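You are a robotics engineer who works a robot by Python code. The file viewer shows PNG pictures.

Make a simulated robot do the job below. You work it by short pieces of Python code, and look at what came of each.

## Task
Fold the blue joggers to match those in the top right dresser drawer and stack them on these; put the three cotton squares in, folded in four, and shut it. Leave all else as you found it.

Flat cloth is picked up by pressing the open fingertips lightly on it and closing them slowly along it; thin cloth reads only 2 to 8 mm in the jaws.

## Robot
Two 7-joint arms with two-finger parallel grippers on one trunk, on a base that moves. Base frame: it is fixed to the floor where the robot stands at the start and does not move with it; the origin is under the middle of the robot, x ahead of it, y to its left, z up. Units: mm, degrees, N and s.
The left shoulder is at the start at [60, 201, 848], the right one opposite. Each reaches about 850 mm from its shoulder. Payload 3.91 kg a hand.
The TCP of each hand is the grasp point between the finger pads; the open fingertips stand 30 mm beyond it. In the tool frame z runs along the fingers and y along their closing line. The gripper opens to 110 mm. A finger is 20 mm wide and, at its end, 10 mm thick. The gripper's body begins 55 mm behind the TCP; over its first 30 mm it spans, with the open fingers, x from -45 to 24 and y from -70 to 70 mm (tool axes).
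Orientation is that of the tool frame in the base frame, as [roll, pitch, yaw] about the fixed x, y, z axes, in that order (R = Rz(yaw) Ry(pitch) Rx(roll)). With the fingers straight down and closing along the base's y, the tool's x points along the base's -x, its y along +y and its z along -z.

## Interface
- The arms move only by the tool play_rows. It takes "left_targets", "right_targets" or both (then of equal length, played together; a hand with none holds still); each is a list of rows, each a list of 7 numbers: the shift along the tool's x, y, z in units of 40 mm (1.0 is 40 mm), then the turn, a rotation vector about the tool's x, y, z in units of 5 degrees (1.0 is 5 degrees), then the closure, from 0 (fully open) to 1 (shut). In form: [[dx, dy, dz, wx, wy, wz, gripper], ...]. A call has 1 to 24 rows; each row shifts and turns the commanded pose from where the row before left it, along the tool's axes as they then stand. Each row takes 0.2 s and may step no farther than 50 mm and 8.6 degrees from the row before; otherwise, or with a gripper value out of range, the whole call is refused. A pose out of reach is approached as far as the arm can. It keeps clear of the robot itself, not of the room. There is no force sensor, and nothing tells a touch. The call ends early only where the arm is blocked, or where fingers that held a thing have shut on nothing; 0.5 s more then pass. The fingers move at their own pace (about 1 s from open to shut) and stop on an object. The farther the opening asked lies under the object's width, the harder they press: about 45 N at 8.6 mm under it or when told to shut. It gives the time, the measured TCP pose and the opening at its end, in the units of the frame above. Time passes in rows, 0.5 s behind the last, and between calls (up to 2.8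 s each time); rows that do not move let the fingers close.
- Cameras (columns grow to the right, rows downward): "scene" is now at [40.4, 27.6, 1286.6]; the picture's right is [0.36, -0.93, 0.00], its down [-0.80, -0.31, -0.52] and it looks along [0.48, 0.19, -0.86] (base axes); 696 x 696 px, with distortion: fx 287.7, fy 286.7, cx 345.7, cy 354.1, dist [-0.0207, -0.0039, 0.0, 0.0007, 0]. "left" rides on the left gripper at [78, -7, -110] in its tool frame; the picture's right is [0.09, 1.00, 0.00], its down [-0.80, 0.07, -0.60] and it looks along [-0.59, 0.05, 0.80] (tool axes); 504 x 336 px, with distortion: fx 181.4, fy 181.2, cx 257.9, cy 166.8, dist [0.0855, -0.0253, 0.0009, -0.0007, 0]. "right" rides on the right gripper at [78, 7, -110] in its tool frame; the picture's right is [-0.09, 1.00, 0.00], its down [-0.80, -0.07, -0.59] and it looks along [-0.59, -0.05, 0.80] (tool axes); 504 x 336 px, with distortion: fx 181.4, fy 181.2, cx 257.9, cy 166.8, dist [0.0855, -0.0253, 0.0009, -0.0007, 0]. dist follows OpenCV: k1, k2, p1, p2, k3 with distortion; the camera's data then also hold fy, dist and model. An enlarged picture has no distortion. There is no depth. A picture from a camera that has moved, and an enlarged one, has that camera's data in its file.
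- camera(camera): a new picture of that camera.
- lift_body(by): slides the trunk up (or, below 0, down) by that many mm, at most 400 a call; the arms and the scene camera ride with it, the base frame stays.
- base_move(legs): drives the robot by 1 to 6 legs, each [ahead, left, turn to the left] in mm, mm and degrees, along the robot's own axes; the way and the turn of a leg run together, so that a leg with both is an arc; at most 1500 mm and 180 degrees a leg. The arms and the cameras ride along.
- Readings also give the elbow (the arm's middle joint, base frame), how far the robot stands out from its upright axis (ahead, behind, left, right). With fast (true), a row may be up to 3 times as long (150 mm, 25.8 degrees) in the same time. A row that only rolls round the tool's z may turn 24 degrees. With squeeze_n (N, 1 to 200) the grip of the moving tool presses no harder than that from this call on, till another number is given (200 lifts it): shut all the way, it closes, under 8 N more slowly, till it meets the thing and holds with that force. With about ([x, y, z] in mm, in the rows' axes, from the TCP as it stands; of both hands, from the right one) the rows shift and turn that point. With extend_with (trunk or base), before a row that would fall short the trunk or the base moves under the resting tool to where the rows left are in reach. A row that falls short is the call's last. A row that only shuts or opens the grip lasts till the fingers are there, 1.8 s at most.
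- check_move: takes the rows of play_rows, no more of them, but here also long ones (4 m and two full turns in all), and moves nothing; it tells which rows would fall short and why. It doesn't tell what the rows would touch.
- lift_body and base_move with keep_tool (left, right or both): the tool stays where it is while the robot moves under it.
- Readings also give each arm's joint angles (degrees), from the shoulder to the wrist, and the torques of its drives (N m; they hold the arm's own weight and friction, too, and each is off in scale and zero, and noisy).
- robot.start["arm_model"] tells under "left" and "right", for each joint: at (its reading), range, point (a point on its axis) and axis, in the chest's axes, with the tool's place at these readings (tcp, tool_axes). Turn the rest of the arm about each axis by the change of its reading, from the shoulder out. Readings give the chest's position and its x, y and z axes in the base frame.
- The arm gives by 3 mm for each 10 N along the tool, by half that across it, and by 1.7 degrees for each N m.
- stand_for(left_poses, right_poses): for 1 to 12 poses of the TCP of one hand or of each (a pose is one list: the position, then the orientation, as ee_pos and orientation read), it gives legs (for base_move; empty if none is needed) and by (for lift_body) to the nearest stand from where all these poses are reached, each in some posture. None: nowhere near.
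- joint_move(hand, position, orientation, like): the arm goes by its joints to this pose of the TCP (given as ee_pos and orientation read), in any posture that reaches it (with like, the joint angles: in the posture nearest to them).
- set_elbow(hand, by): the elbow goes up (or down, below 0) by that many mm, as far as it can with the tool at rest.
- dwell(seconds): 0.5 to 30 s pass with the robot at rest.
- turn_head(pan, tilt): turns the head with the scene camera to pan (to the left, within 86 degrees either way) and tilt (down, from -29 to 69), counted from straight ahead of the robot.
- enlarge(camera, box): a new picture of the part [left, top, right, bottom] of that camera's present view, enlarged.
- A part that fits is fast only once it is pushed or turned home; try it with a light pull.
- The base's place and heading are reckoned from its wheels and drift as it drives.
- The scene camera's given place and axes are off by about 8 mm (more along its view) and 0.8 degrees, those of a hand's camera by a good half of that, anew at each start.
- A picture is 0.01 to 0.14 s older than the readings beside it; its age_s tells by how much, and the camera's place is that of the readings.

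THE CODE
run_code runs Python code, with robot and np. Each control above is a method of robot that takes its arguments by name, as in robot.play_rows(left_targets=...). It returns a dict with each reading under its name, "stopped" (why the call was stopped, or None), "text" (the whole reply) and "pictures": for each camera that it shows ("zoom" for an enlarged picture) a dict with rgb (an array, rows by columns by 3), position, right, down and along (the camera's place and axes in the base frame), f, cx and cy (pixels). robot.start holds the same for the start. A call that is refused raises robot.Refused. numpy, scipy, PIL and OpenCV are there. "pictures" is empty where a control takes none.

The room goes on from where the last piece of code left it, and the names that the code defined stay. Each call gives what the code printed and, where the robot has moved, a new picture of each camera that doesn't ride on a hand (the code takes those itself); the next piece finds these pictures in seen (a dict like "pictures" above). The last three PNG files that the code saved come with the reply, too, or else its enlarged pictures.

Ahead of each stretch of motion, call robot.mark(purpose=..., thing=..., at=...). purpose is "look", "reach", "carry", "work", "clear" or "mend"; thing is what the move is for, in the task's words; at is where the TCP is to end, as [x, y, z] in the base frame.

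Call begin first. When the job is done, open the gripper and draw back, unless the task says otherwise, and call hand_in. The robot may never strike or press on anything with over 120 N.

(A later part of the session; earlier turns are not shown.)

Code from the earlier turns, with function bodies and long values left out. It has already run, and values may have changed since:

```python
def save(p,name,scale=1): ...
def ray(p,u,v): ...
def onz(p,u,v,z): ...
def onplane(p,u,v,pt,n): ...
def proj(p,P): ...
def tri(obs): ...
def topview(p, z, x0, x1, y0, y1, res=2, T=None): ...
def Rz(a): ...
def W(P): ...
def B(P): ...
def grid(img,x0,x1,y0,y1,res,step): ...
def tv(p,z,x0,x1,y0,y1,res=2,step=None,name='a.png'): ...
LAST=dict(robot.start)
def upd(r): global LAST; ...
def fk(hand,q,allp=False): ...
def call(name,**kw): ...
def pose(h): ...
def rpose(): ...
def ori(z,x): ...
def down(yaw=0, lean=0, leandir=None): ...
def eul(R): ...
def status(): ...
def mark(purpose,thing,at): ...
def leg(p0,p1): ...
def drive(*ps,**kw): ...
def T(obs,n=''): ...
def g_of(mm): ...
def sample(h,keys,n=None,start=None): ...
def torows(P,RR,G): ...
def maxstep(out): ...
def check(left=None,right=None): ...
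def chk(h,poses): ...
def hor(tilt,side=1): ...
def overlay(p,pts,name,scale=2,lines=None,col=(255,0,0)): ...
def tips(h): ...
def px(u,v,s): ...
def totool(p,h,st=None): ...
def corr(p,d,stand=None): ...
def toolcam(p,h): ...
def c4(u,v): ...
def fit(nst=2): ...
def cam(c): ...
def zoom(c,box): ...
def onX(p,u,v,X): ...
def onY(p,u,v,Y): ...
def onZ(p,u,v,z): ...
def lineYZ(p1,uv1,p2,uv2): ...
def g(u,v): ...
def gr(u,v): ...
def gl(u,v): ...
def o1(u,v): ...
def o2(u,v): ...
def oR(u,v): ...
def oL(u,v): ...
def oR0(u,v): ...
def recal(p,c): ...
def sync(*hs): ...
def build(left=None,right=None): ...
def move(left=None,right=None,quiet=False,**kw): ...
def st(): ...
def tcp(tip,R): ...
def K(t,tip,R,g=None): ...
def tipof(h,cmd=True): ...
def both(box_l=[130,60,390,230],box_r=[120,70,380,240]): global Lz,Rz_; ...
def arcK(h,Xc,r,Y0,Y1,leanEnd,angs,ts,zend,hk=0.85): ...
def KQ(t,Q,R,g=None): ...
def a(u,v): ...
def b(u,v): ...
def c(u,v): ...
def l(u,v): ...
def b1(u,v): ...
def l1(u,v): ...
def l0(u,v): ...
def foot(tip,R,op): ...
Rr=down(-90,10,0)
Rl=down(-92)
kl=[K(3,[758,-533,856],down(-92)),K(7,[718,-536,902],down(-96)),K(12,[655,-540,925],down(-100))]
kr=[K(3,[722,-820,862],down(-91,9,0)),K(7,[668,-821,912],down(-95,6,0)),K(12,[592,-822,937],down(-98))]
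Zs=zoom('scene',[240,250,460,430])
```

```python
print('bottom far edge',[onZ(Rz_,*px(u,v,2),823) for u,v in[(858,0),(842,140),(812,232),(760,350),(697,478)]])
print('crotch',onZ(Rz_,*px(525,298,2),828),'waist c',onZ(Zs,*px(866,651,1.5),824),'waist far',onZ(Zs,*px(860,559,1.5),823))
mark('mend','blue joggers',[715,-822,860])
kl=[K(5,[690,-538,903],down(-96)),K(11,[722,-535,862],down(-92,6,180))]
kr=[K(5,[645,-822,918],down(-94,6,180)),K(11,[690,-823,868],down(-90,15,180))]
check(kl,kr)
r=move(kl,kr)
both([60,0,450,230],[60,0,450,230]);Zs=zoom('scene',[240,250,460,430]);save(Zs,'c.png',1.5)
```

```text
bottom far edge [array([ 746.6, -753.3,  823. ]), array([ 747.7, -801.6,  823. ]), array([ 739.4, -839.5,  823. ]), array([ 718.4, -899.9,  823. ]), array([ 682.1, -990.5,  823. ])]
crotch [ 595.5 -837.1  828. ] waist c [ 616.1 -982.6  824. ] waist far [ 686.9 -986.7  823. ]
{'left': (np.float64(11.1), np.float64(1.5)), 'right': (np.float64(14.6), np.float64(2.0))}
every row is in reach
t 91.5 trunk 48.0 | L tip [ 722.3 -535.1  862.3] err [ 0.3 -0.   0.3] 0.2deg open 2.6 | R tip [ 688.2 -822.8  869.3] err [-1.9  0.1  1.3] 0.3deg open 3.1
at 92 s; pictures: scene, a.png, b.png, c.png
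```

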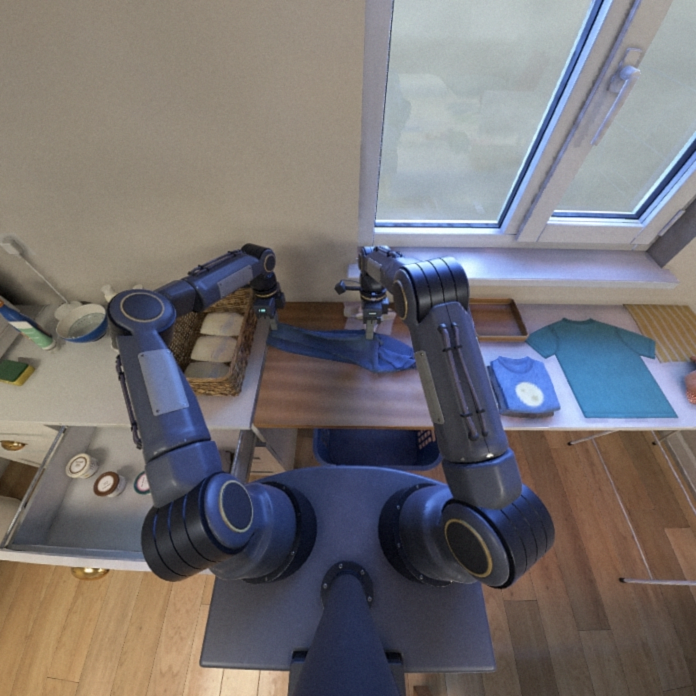

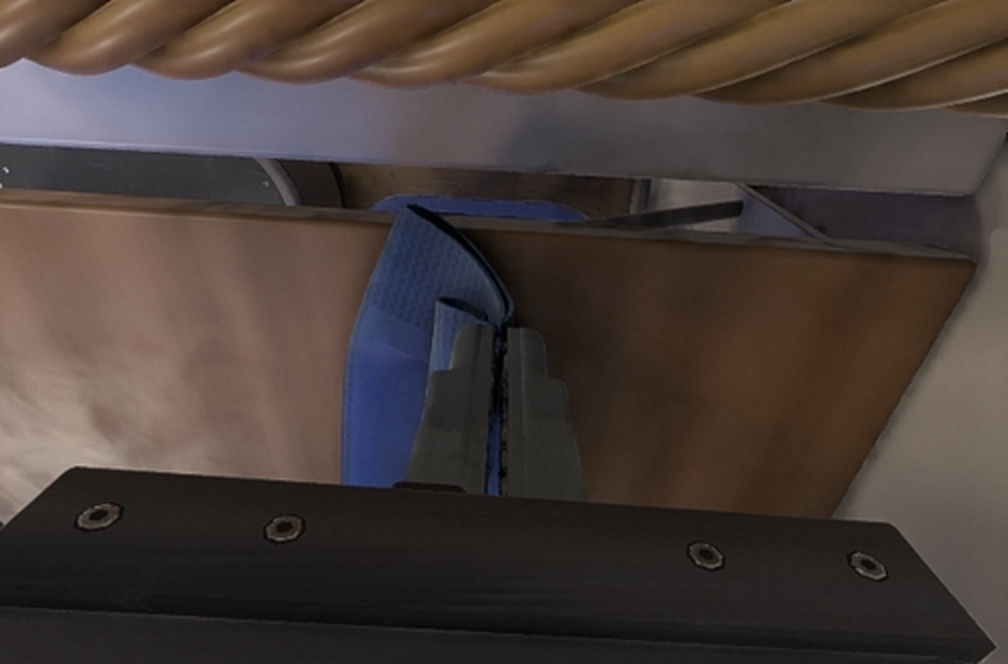

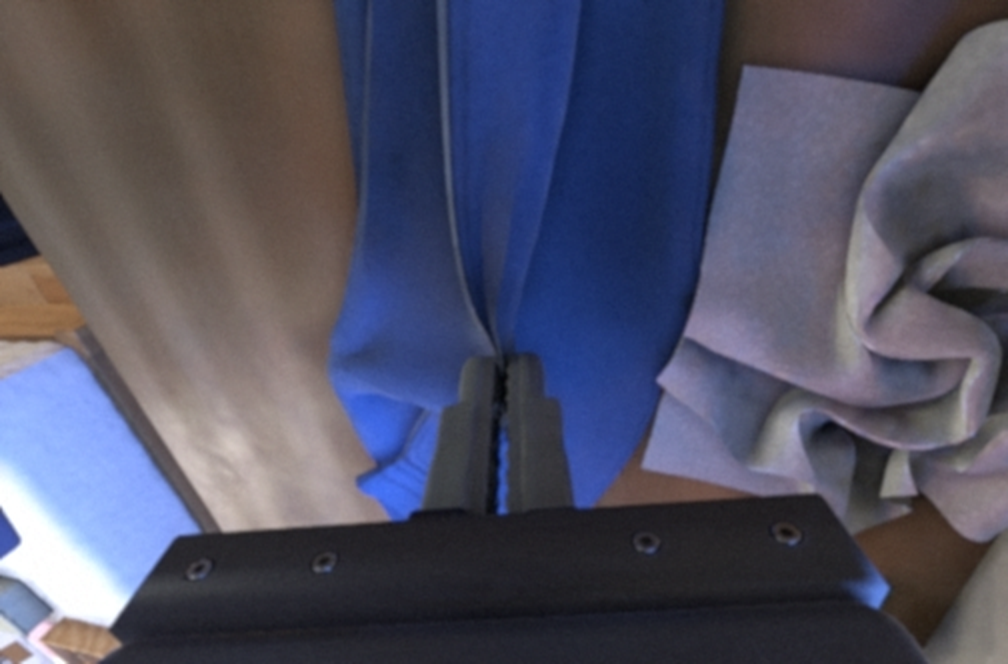

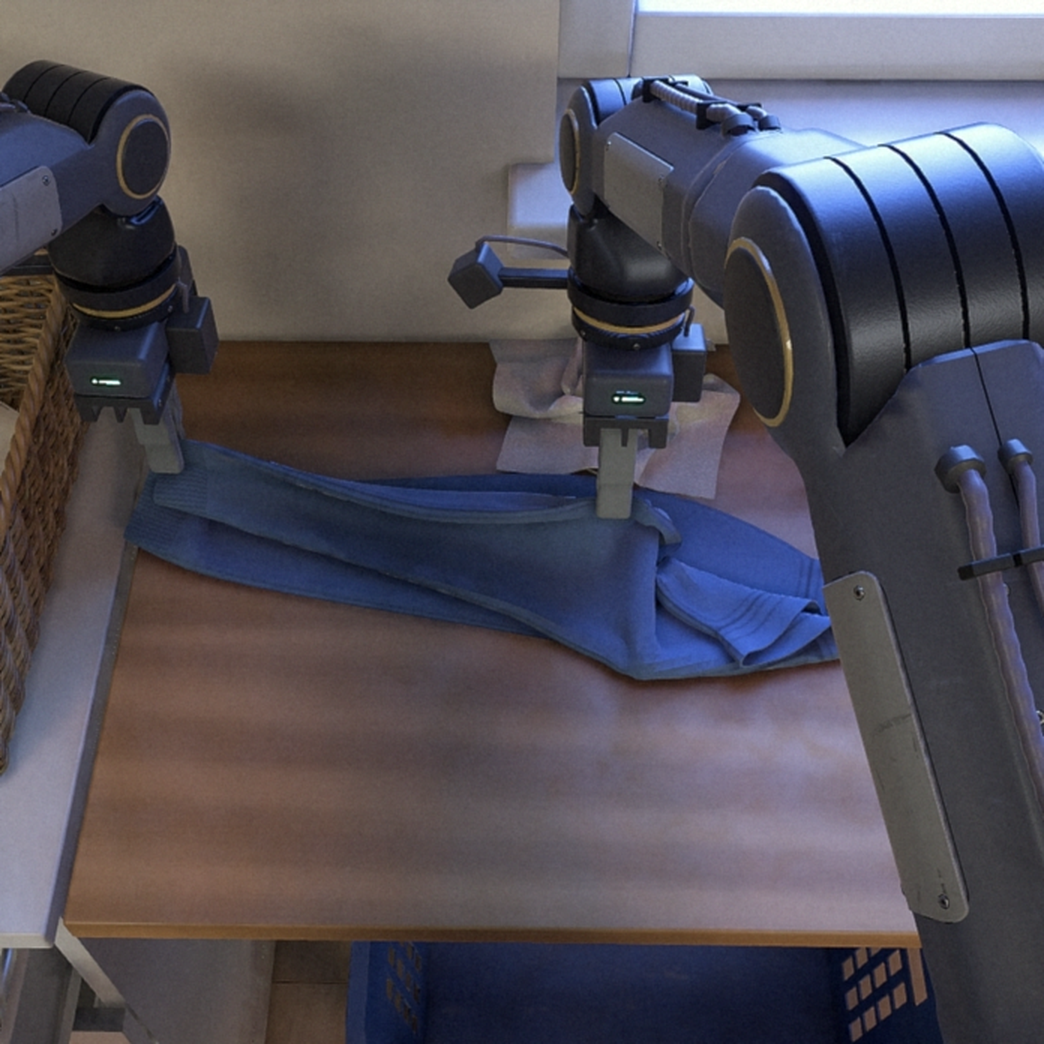

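```python
mark('mend','blue joggers',[718,-824,860])
kl=[K(5,[730,-532,829],down(-90,20,180))]
kr=[K(5,[708,-824,832],down(-90,20,180))]
check(kl,kr)
r=move(kl,kr)
kl=[K(3,[742,-532,832],down(-90,14,180),26),K(8,[765,-534,835],down(-90,5,180),26),K(12,[755,-545,875],down(-90),26)]
kr=[K(3,[720,-824,835],down(-90,10,180),26),K(8,[752,-824,836],down(-90,9,0),26),K(12,[728,-826,878],down(-90,7,0),26)]
check(kl,kr)
r=move(kl,kr)
both([60,0,450,230],[60,0,450,230]);Zs=zoom('scene',[240,250,460,430]);save(Zs,'c.png',1.5)
```

```text
{'left': (np.float64(9.9), np.float64(3.7)), 'right': (np.float64(11.0), np.float64(1.3))}
every row is in reach
t 93.6 trunk 48.0 | L tip [ 730.1 -531.5  829.4] err [0.1 0.5 0.4] 0.1deg open 2.6 | R tip [ 706.7 -823.8  833.5] err [-1.4  0.3  1.5] 0.3deg open 3.1 
{'left': (np.float64(14.3), np.float64(2.3)), 'right': (np.float64(16.2), np.float64(4.7))}
every row is in reach
t 97.0 trunk 48.0 | L tip [ 755.6 -544.8  874.8] err [ 0.6  0.1 -0.2] 0.1deg open 25.5 | R tip [ 726.7 -825.6  878.7] err [-1.3  0.4  0.7] 0.2deg open 26.0
at 97 s; pictures: scene, a.png, b.png, c.png
```

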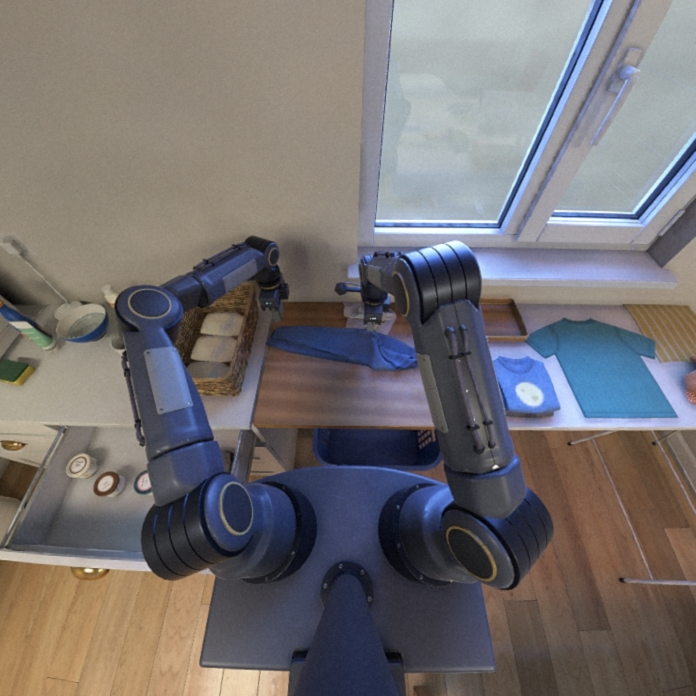

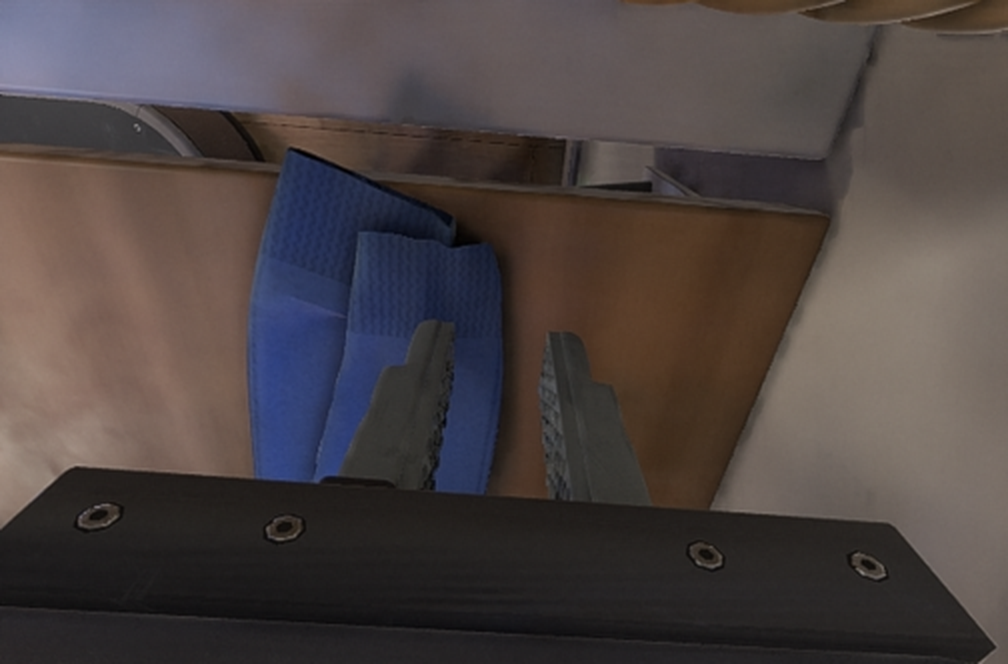

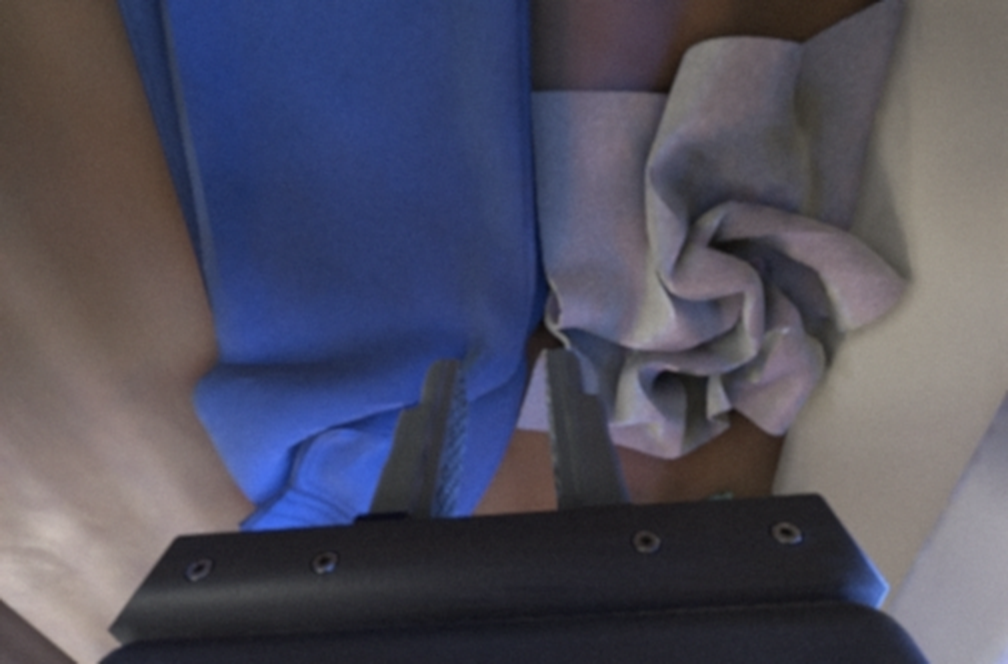

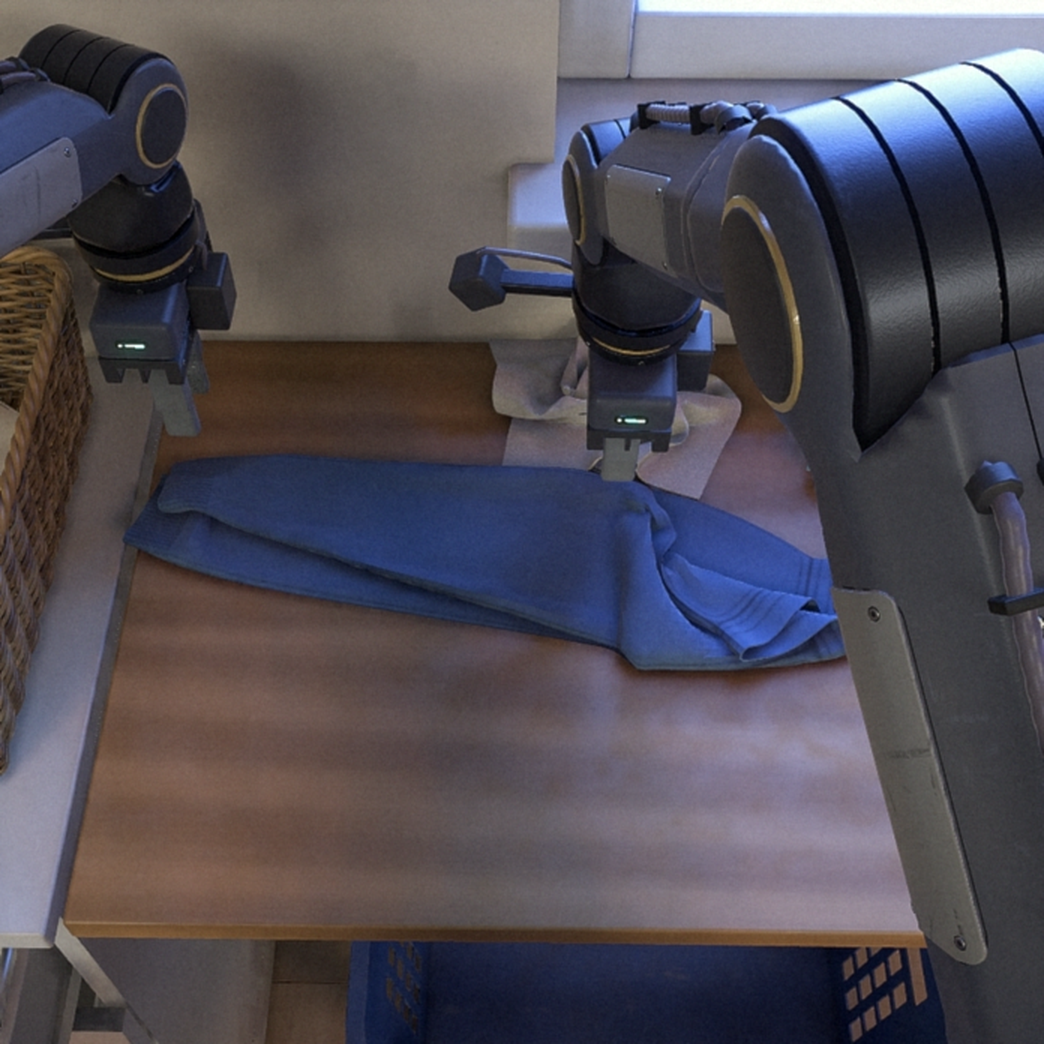

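```python
print(onZ(Zs,*px(742,657,1.5),836),onZ(Rz_,*px(240,525,2),836))
Rw=down(-135,12,-45)
mark('mend','blue joggers',[605,-905,900])
kr=[K(4,[690,-845,890],down(-100,8,-10)),K(12,[604,-905,872],Rw,30)]
check(None,kr)
r=move(None,kr)
Rz1=zoom('right',[120,30,380,200]);save(Rz1,'a.png',2)
Za=zoom('scene',[335,300,451,416]);save(Za,'b.png',1.5)
```

```text
[ 602.  -903.1  836. ] [ 590.5 -907.3  836. ]
{'right': (np.float64(16.1), np.float64(5.5))}
every row is in reach
t 99.8 trunk 48.0 | L tip [ 755.4 -545.1  874.8] err [ 0.4 -0.2 -0.2] 0.1deg open 25.5 | R tip [ 602.1 -904.9  873.6] err [-1.8  0.2  1.6] 0.2deg open 29.1
at 100 s; pictures: scene, a.png, b.png
```

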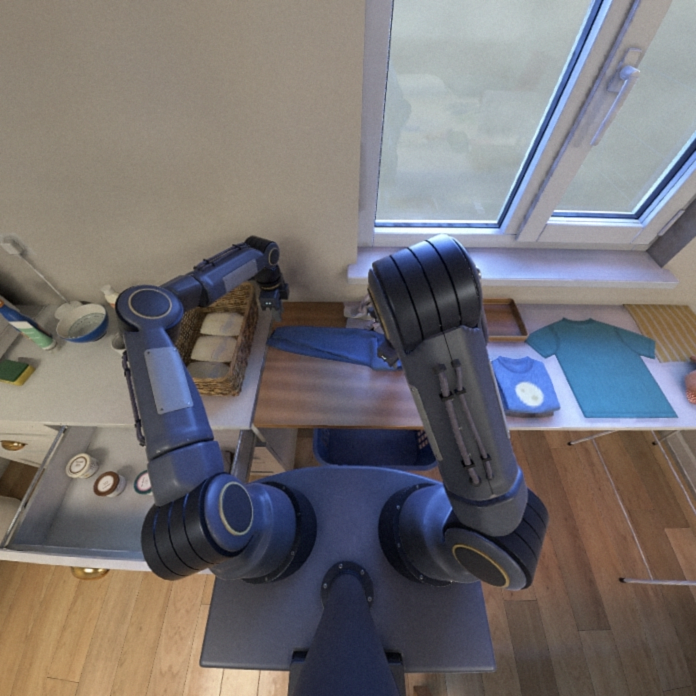

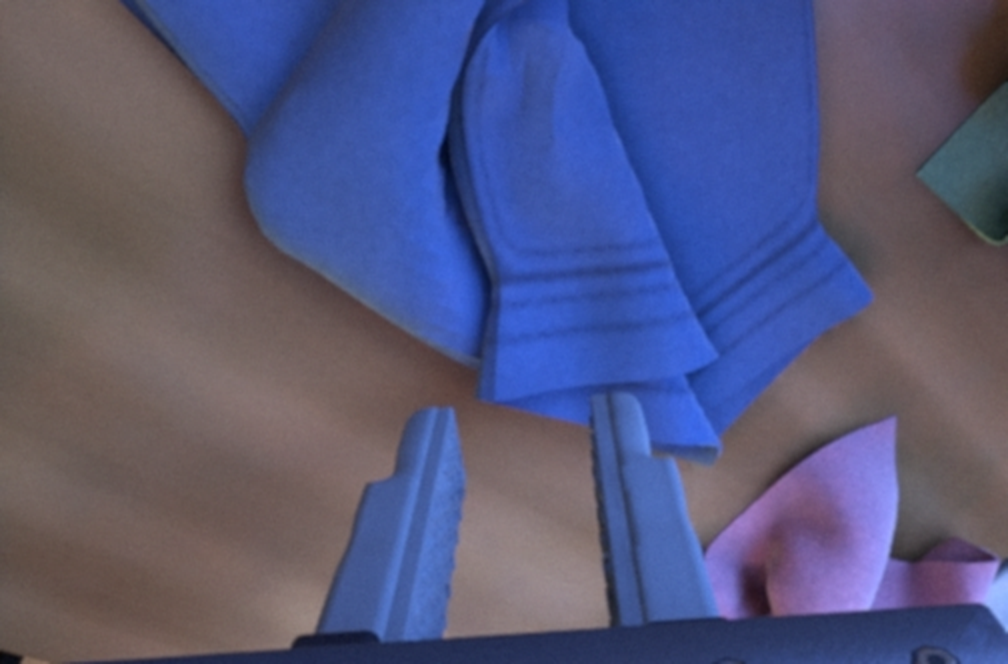

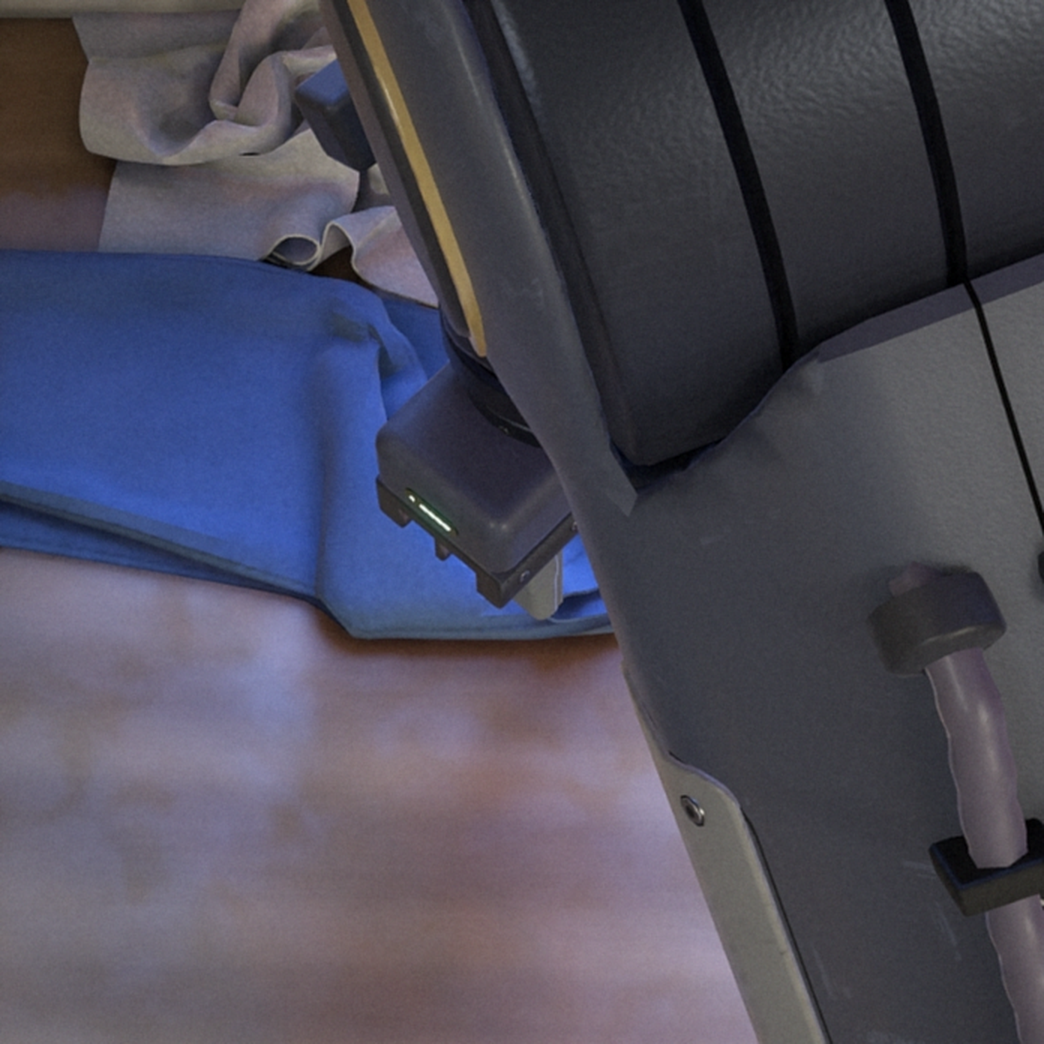

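```python
Wc=T([(Zs,*px(741,658,1.5)),b1(480,399),(Rz_,*px(240,526,2))],'Wc')
T([b1(497,280),(Rz_,*px(290,490,2)),(Zs,*px(722,632,1.5))],'band')
print('far corner',onZ(Rz1,*px(873,297,2),823),'waist c',onZ(Rz1,*px(718,460,2),826))
overlay(Rz1,[],'a.png',2,foot([605,-902,833],Rw,28));status()
```

```text
Wc [ 595.9 -900.9  844.5] [0.2 0.4 0.4]
band [ 620.6 -891.   834.5] [1.5 0.5 1.1]
far corner [ 681.7 -988.7  823. ] waist c [ 616.2 -986.9  826. ]
t 99.8 robot [ 125.  -780.     1.7] trunk [-542.0, 48.0] out [690.0, 290.0, 420.0, 300.0]
  left [ 755.4 -545.2  904.8] z [0.0, 0.0, -1.0] x [0.0, 1.0, 0.0] open 25.5 q [18.7, 67.8, 43.0, 56.3, -62.2, 76.7, -67.2] elb [ 472.7 -429.2 1183. ]
  right [ 597.8 -900.4  902.9] z [0.14, -0.15, -0.98] x [0.71, 0.71, -0.0] open 29.1 q [-48.2, 55.4, -47.0, 106.8, 14.3, 29.5, 139.5] elb [ 374.1 -843.9 1349. ]
at 100 s; pictures: a.png
```

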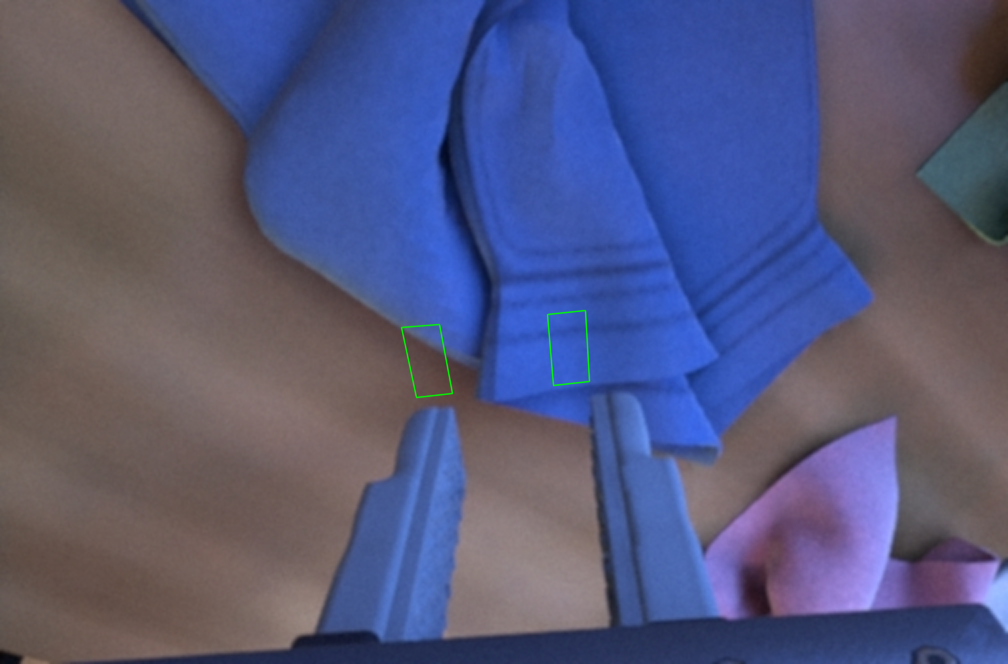

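```python
mark('mend','blue joggers',[610,-910,865])
r=move(None,[K(4,[604,-903,834],Rw,29)],quiet=True)
r=move(None,[K(3,[610,-909,832.5],Rw,9),K(4,[612,-911,832],Rw,0),K(5,[612,-911,832.3],Rw,0)])
Rz_=zoom('right',[120,30,380,200]);save(Rz_,'a.png',2)
if LAST['right_opening']>1.5:
    mark('mend','blue joggers',[665,-985,890])
    kr=[K(4,[622,-928,866],down(-135,4,-45)),K(9,[642,-960,878],down(-125,10,140)),K(14,[655,-976,860],down(-110,20,155))]
    check(None,kr)
    r=move(None,kr)
    Rz_=zoom('right',[60,0,450,230]);save(Rz_,'b.png',2);Zs=zoom('scene',[240,250,460,430]);save(Zs,'c.png',1.5)
```

```text
t 102.6 trunk 48.0 | L tip [ 755.4 -545.1  874.8] err [ 0.4 -0.1 -0.2] 0.1deg open 25.5 | R tip [ 611.1 -910.6  833.8] err [-0.9  0.6  1.5] 0.3deg open 2.6 
{'right': (np.float64(12.4), np.float64(4.4))}
every row is in reach
t 105.8 trunk 48.0 | L tip [ 755.6 -545.6  874.8] err [ 0.6 -0.7 -0.2] 0.2deg open 25.5 | R tip [ 653.9 -976.5  860.9] err [-1.1 -0.5  0.9] 0.2deg open 2.6
at 106 s; pictures: scene, a.png, b.png, c.png
```

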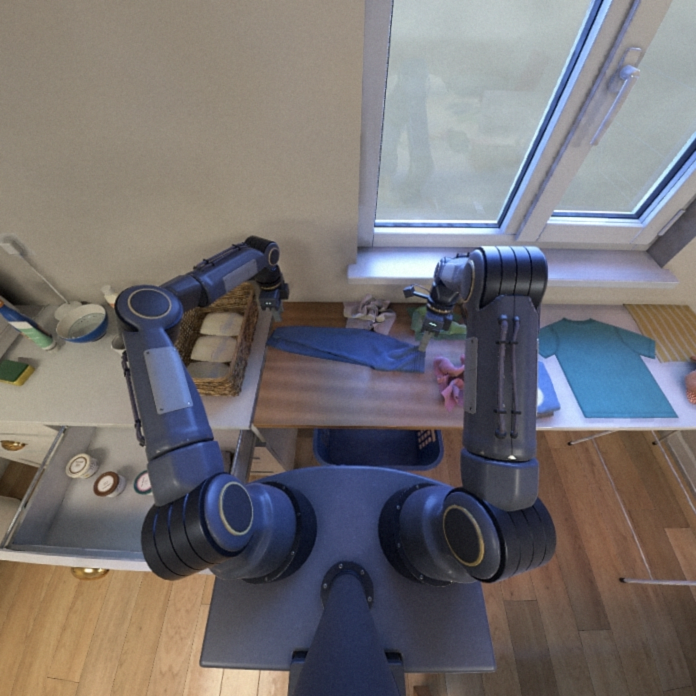

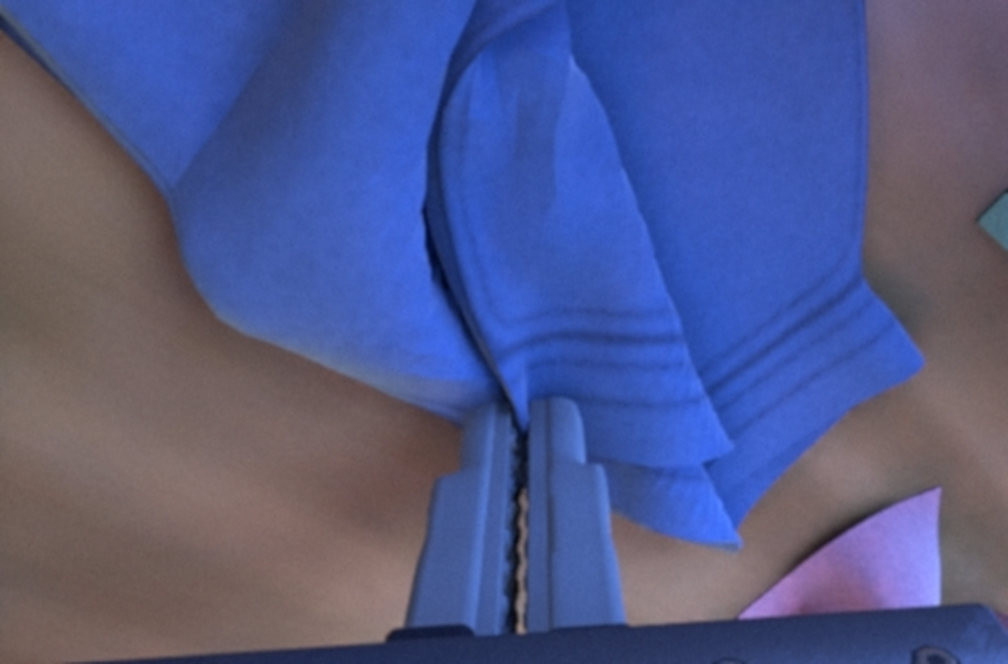

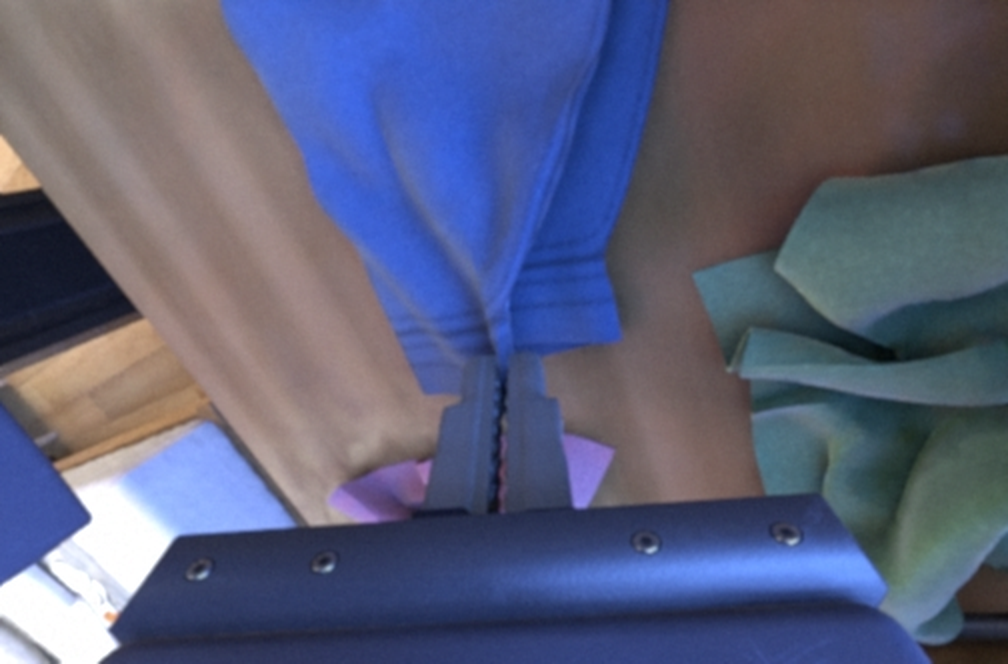

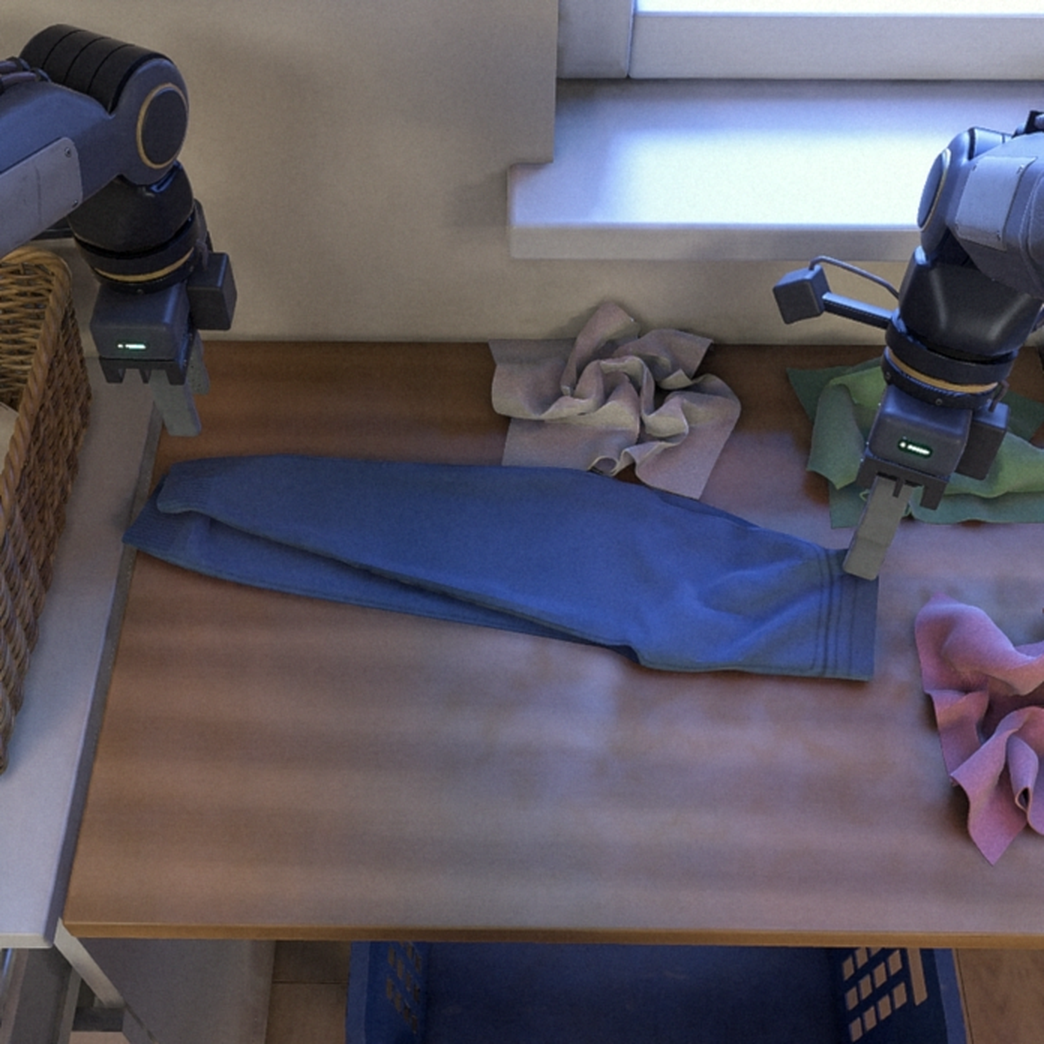

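```python
mark('mend','blue joggers',[668,-980,860])
r=move(None,[K(5,[667,-980,832],down(-98,26,170))],quiet=True)
mark('clear','blue joggers',[635,-900,905])
kr=[K(3,[679,-981,835],down(-96,20,172),26),K(6,[694,-982,838],down(-95,14,175),26),K(11,[670,-960,880],down(-70,5,175),40),K(22,[635,-905,875],down(2),90)]
check(None,kr)
r=move(None,kr)
Zs=zoom('scene',[240,250,460,430]);save(Zs,'c.png',1.5)
tv(Zs,826,420,880,-1100,-480,0.6,50,'a.png');Rz_=cam('right');save(Rz_,'b.png',2)
```

```text
{'right': (np.float64(15.3), np.float64(8.1))}
every row is in reach
t 112.0 trunk 48.0 | L tip [ 755.5 -545.4  874.8] err [ 0.5 -0.4 -0.2] 0.1deg open 25.5 | R tip [ 633.8 -904.6  876.3] err [-1.1  0.4  1.3] 0.2deg open 90.2
at 112 s; pictures: scene, c.png, a.png, b.png
```

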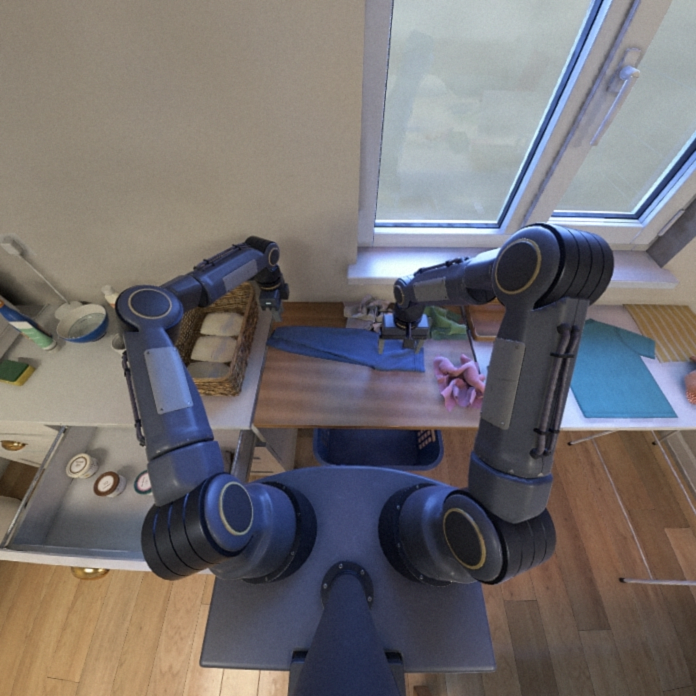

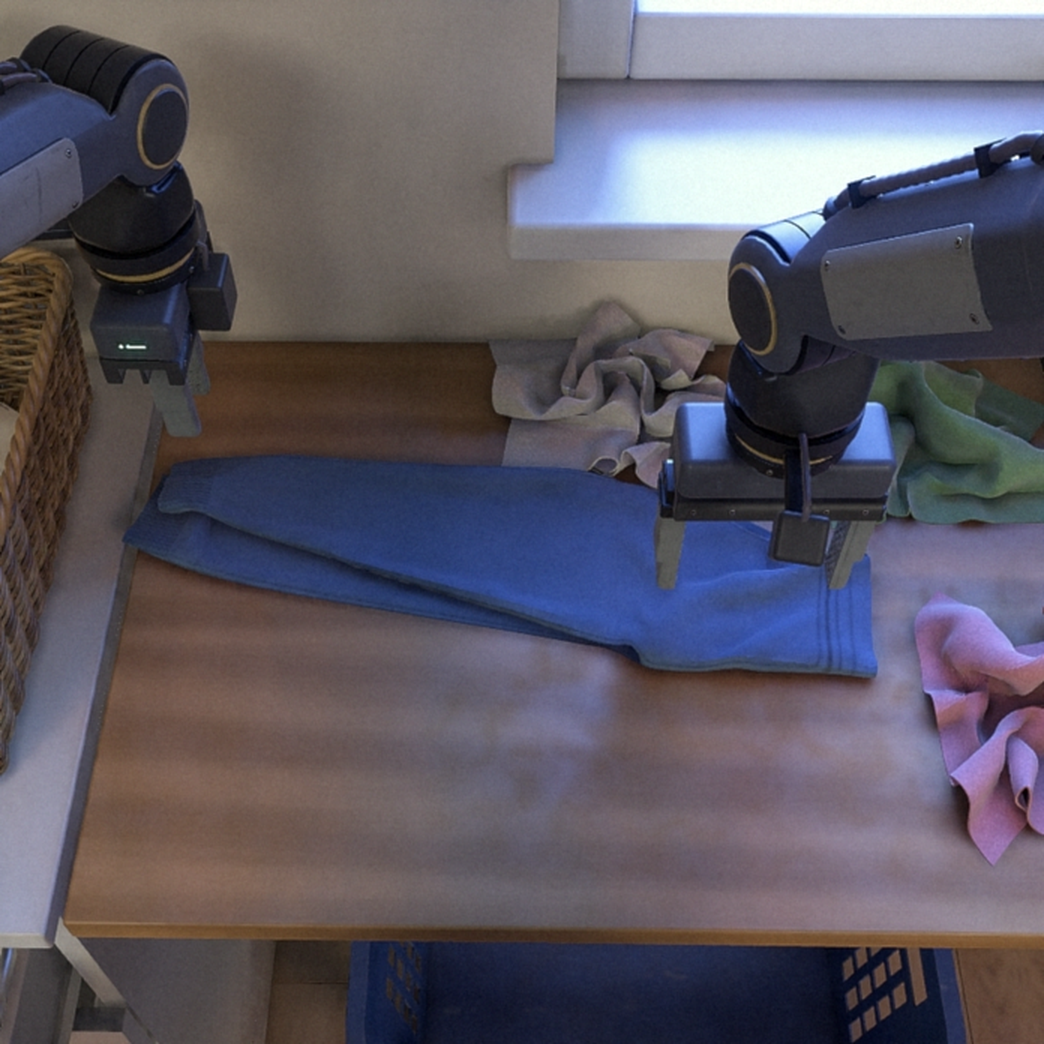

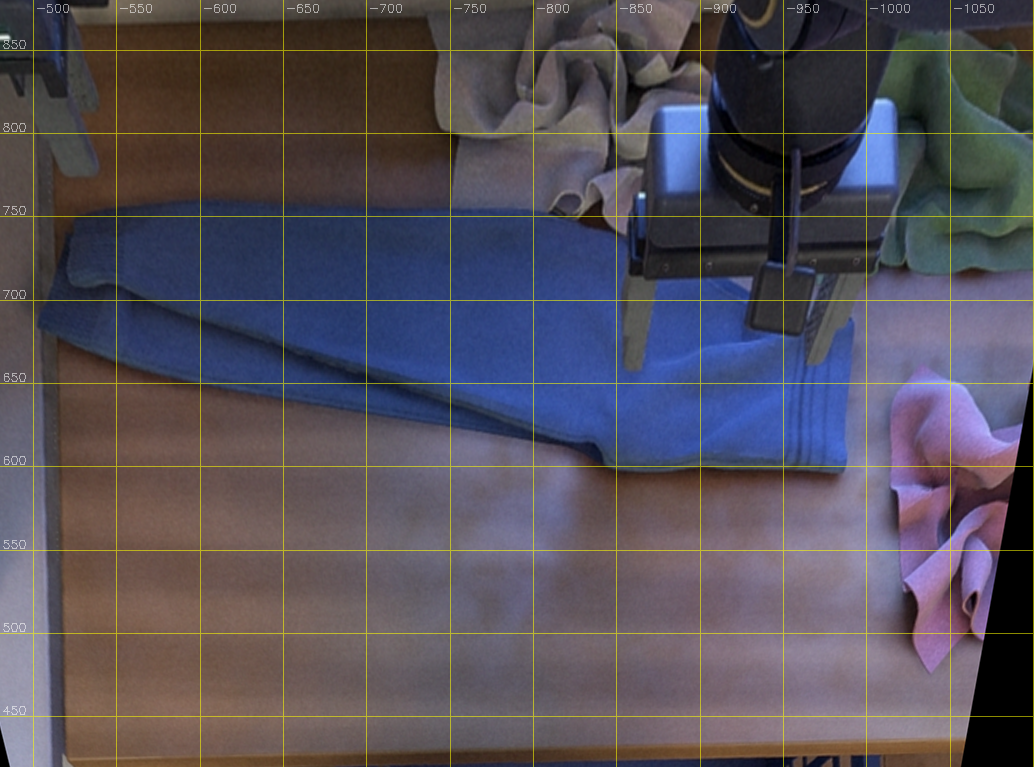

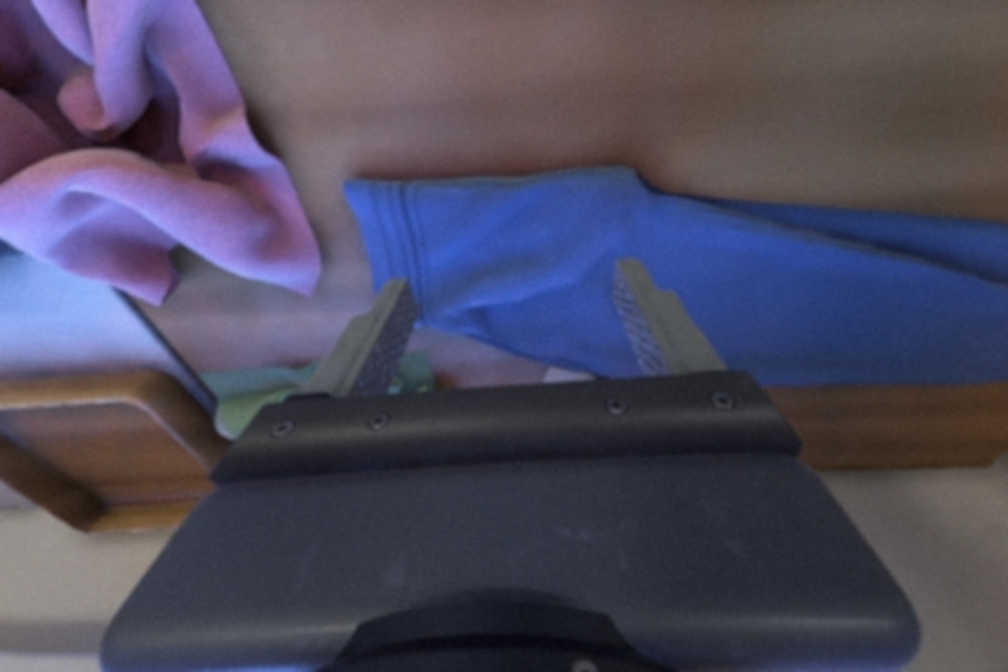

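```python
mark('reach','blue joggers',[708,-585,851])
Rl=down(-88);Rr=down(2)
r=move([K(5,[709,-583,846],Rl,66),K(9,[708,-585,820.3],Rl,66)],[K(5,[627,-903,846],Rr,90),K(9,[626,-903,821.5],Rr,90)])
Lz=zoom('left',[130,40,390,220]);save(Lz,'a.png',2)
```

```text
t 114.1 trunk 48.0 | L tip [ 708.3 -585.1  822.5] err [ 0.3 -0.2  2.2] 0.2deg open 65.5 | R tip [ 625.3 -903.4  825.4] err [-0.6 -0.2  3.9] 0.4deg open 90.5
at 114 s; pictures: scene, a.png
```

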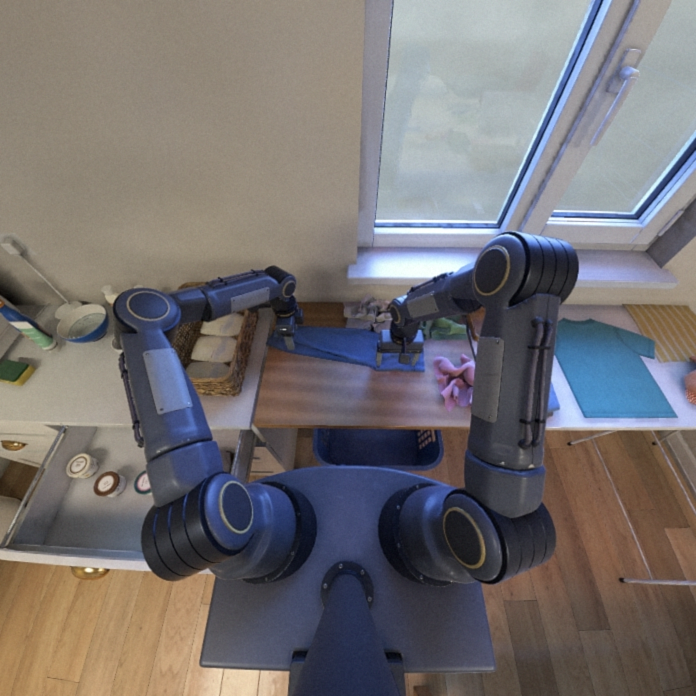

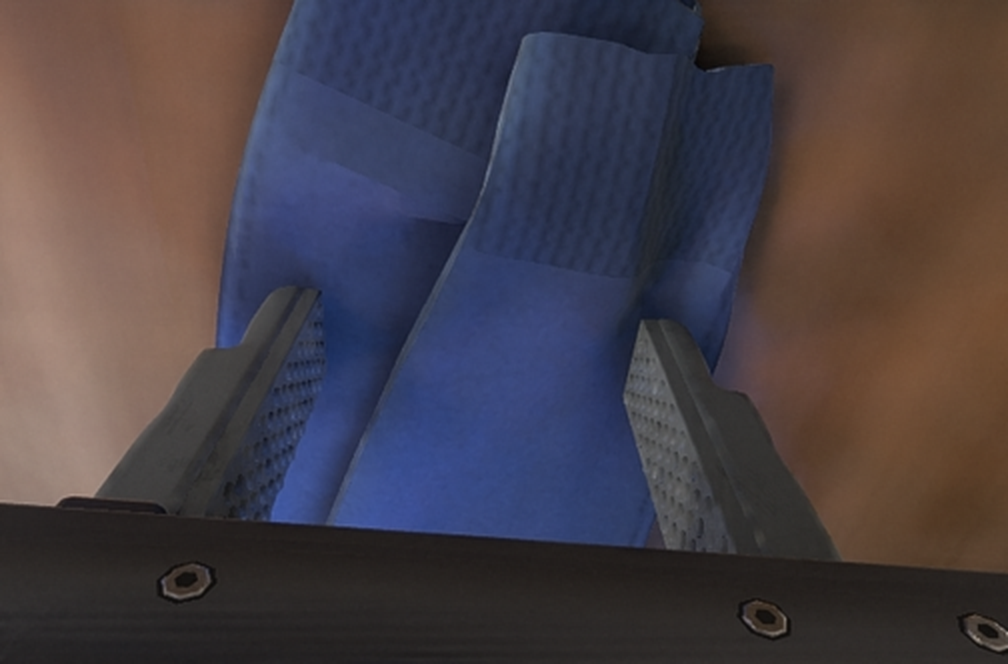

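```python
mark('work','blue joggers',[562,-600,851])
r=move([K(3,[697,-586,820.5],Rl,47),K(13,[562,-600,820.5],Rl,47)],[K(3,[616,-904,822],Rr),K(13,[487,-917,822],Rr)])
Lz=zoom('left',[130,0,390,220]);save(Lz,'a.png',2)
Zs=zoom('scene',[240,270,460,450]);save(Zs,'c.png',1.5)
```

```text
t 117.2 trunk 48.0 | L tip [ 563.2 -600.6  822.5] err [ 1.  -0.6  2. ] 0.4deg open 45.5 | R tip [ 487.9 -917.1  825.2] err [0.8 0.  3.2] 0.3deg open 90.2
at 117 s; pictures: scene, a.png, c.png
```

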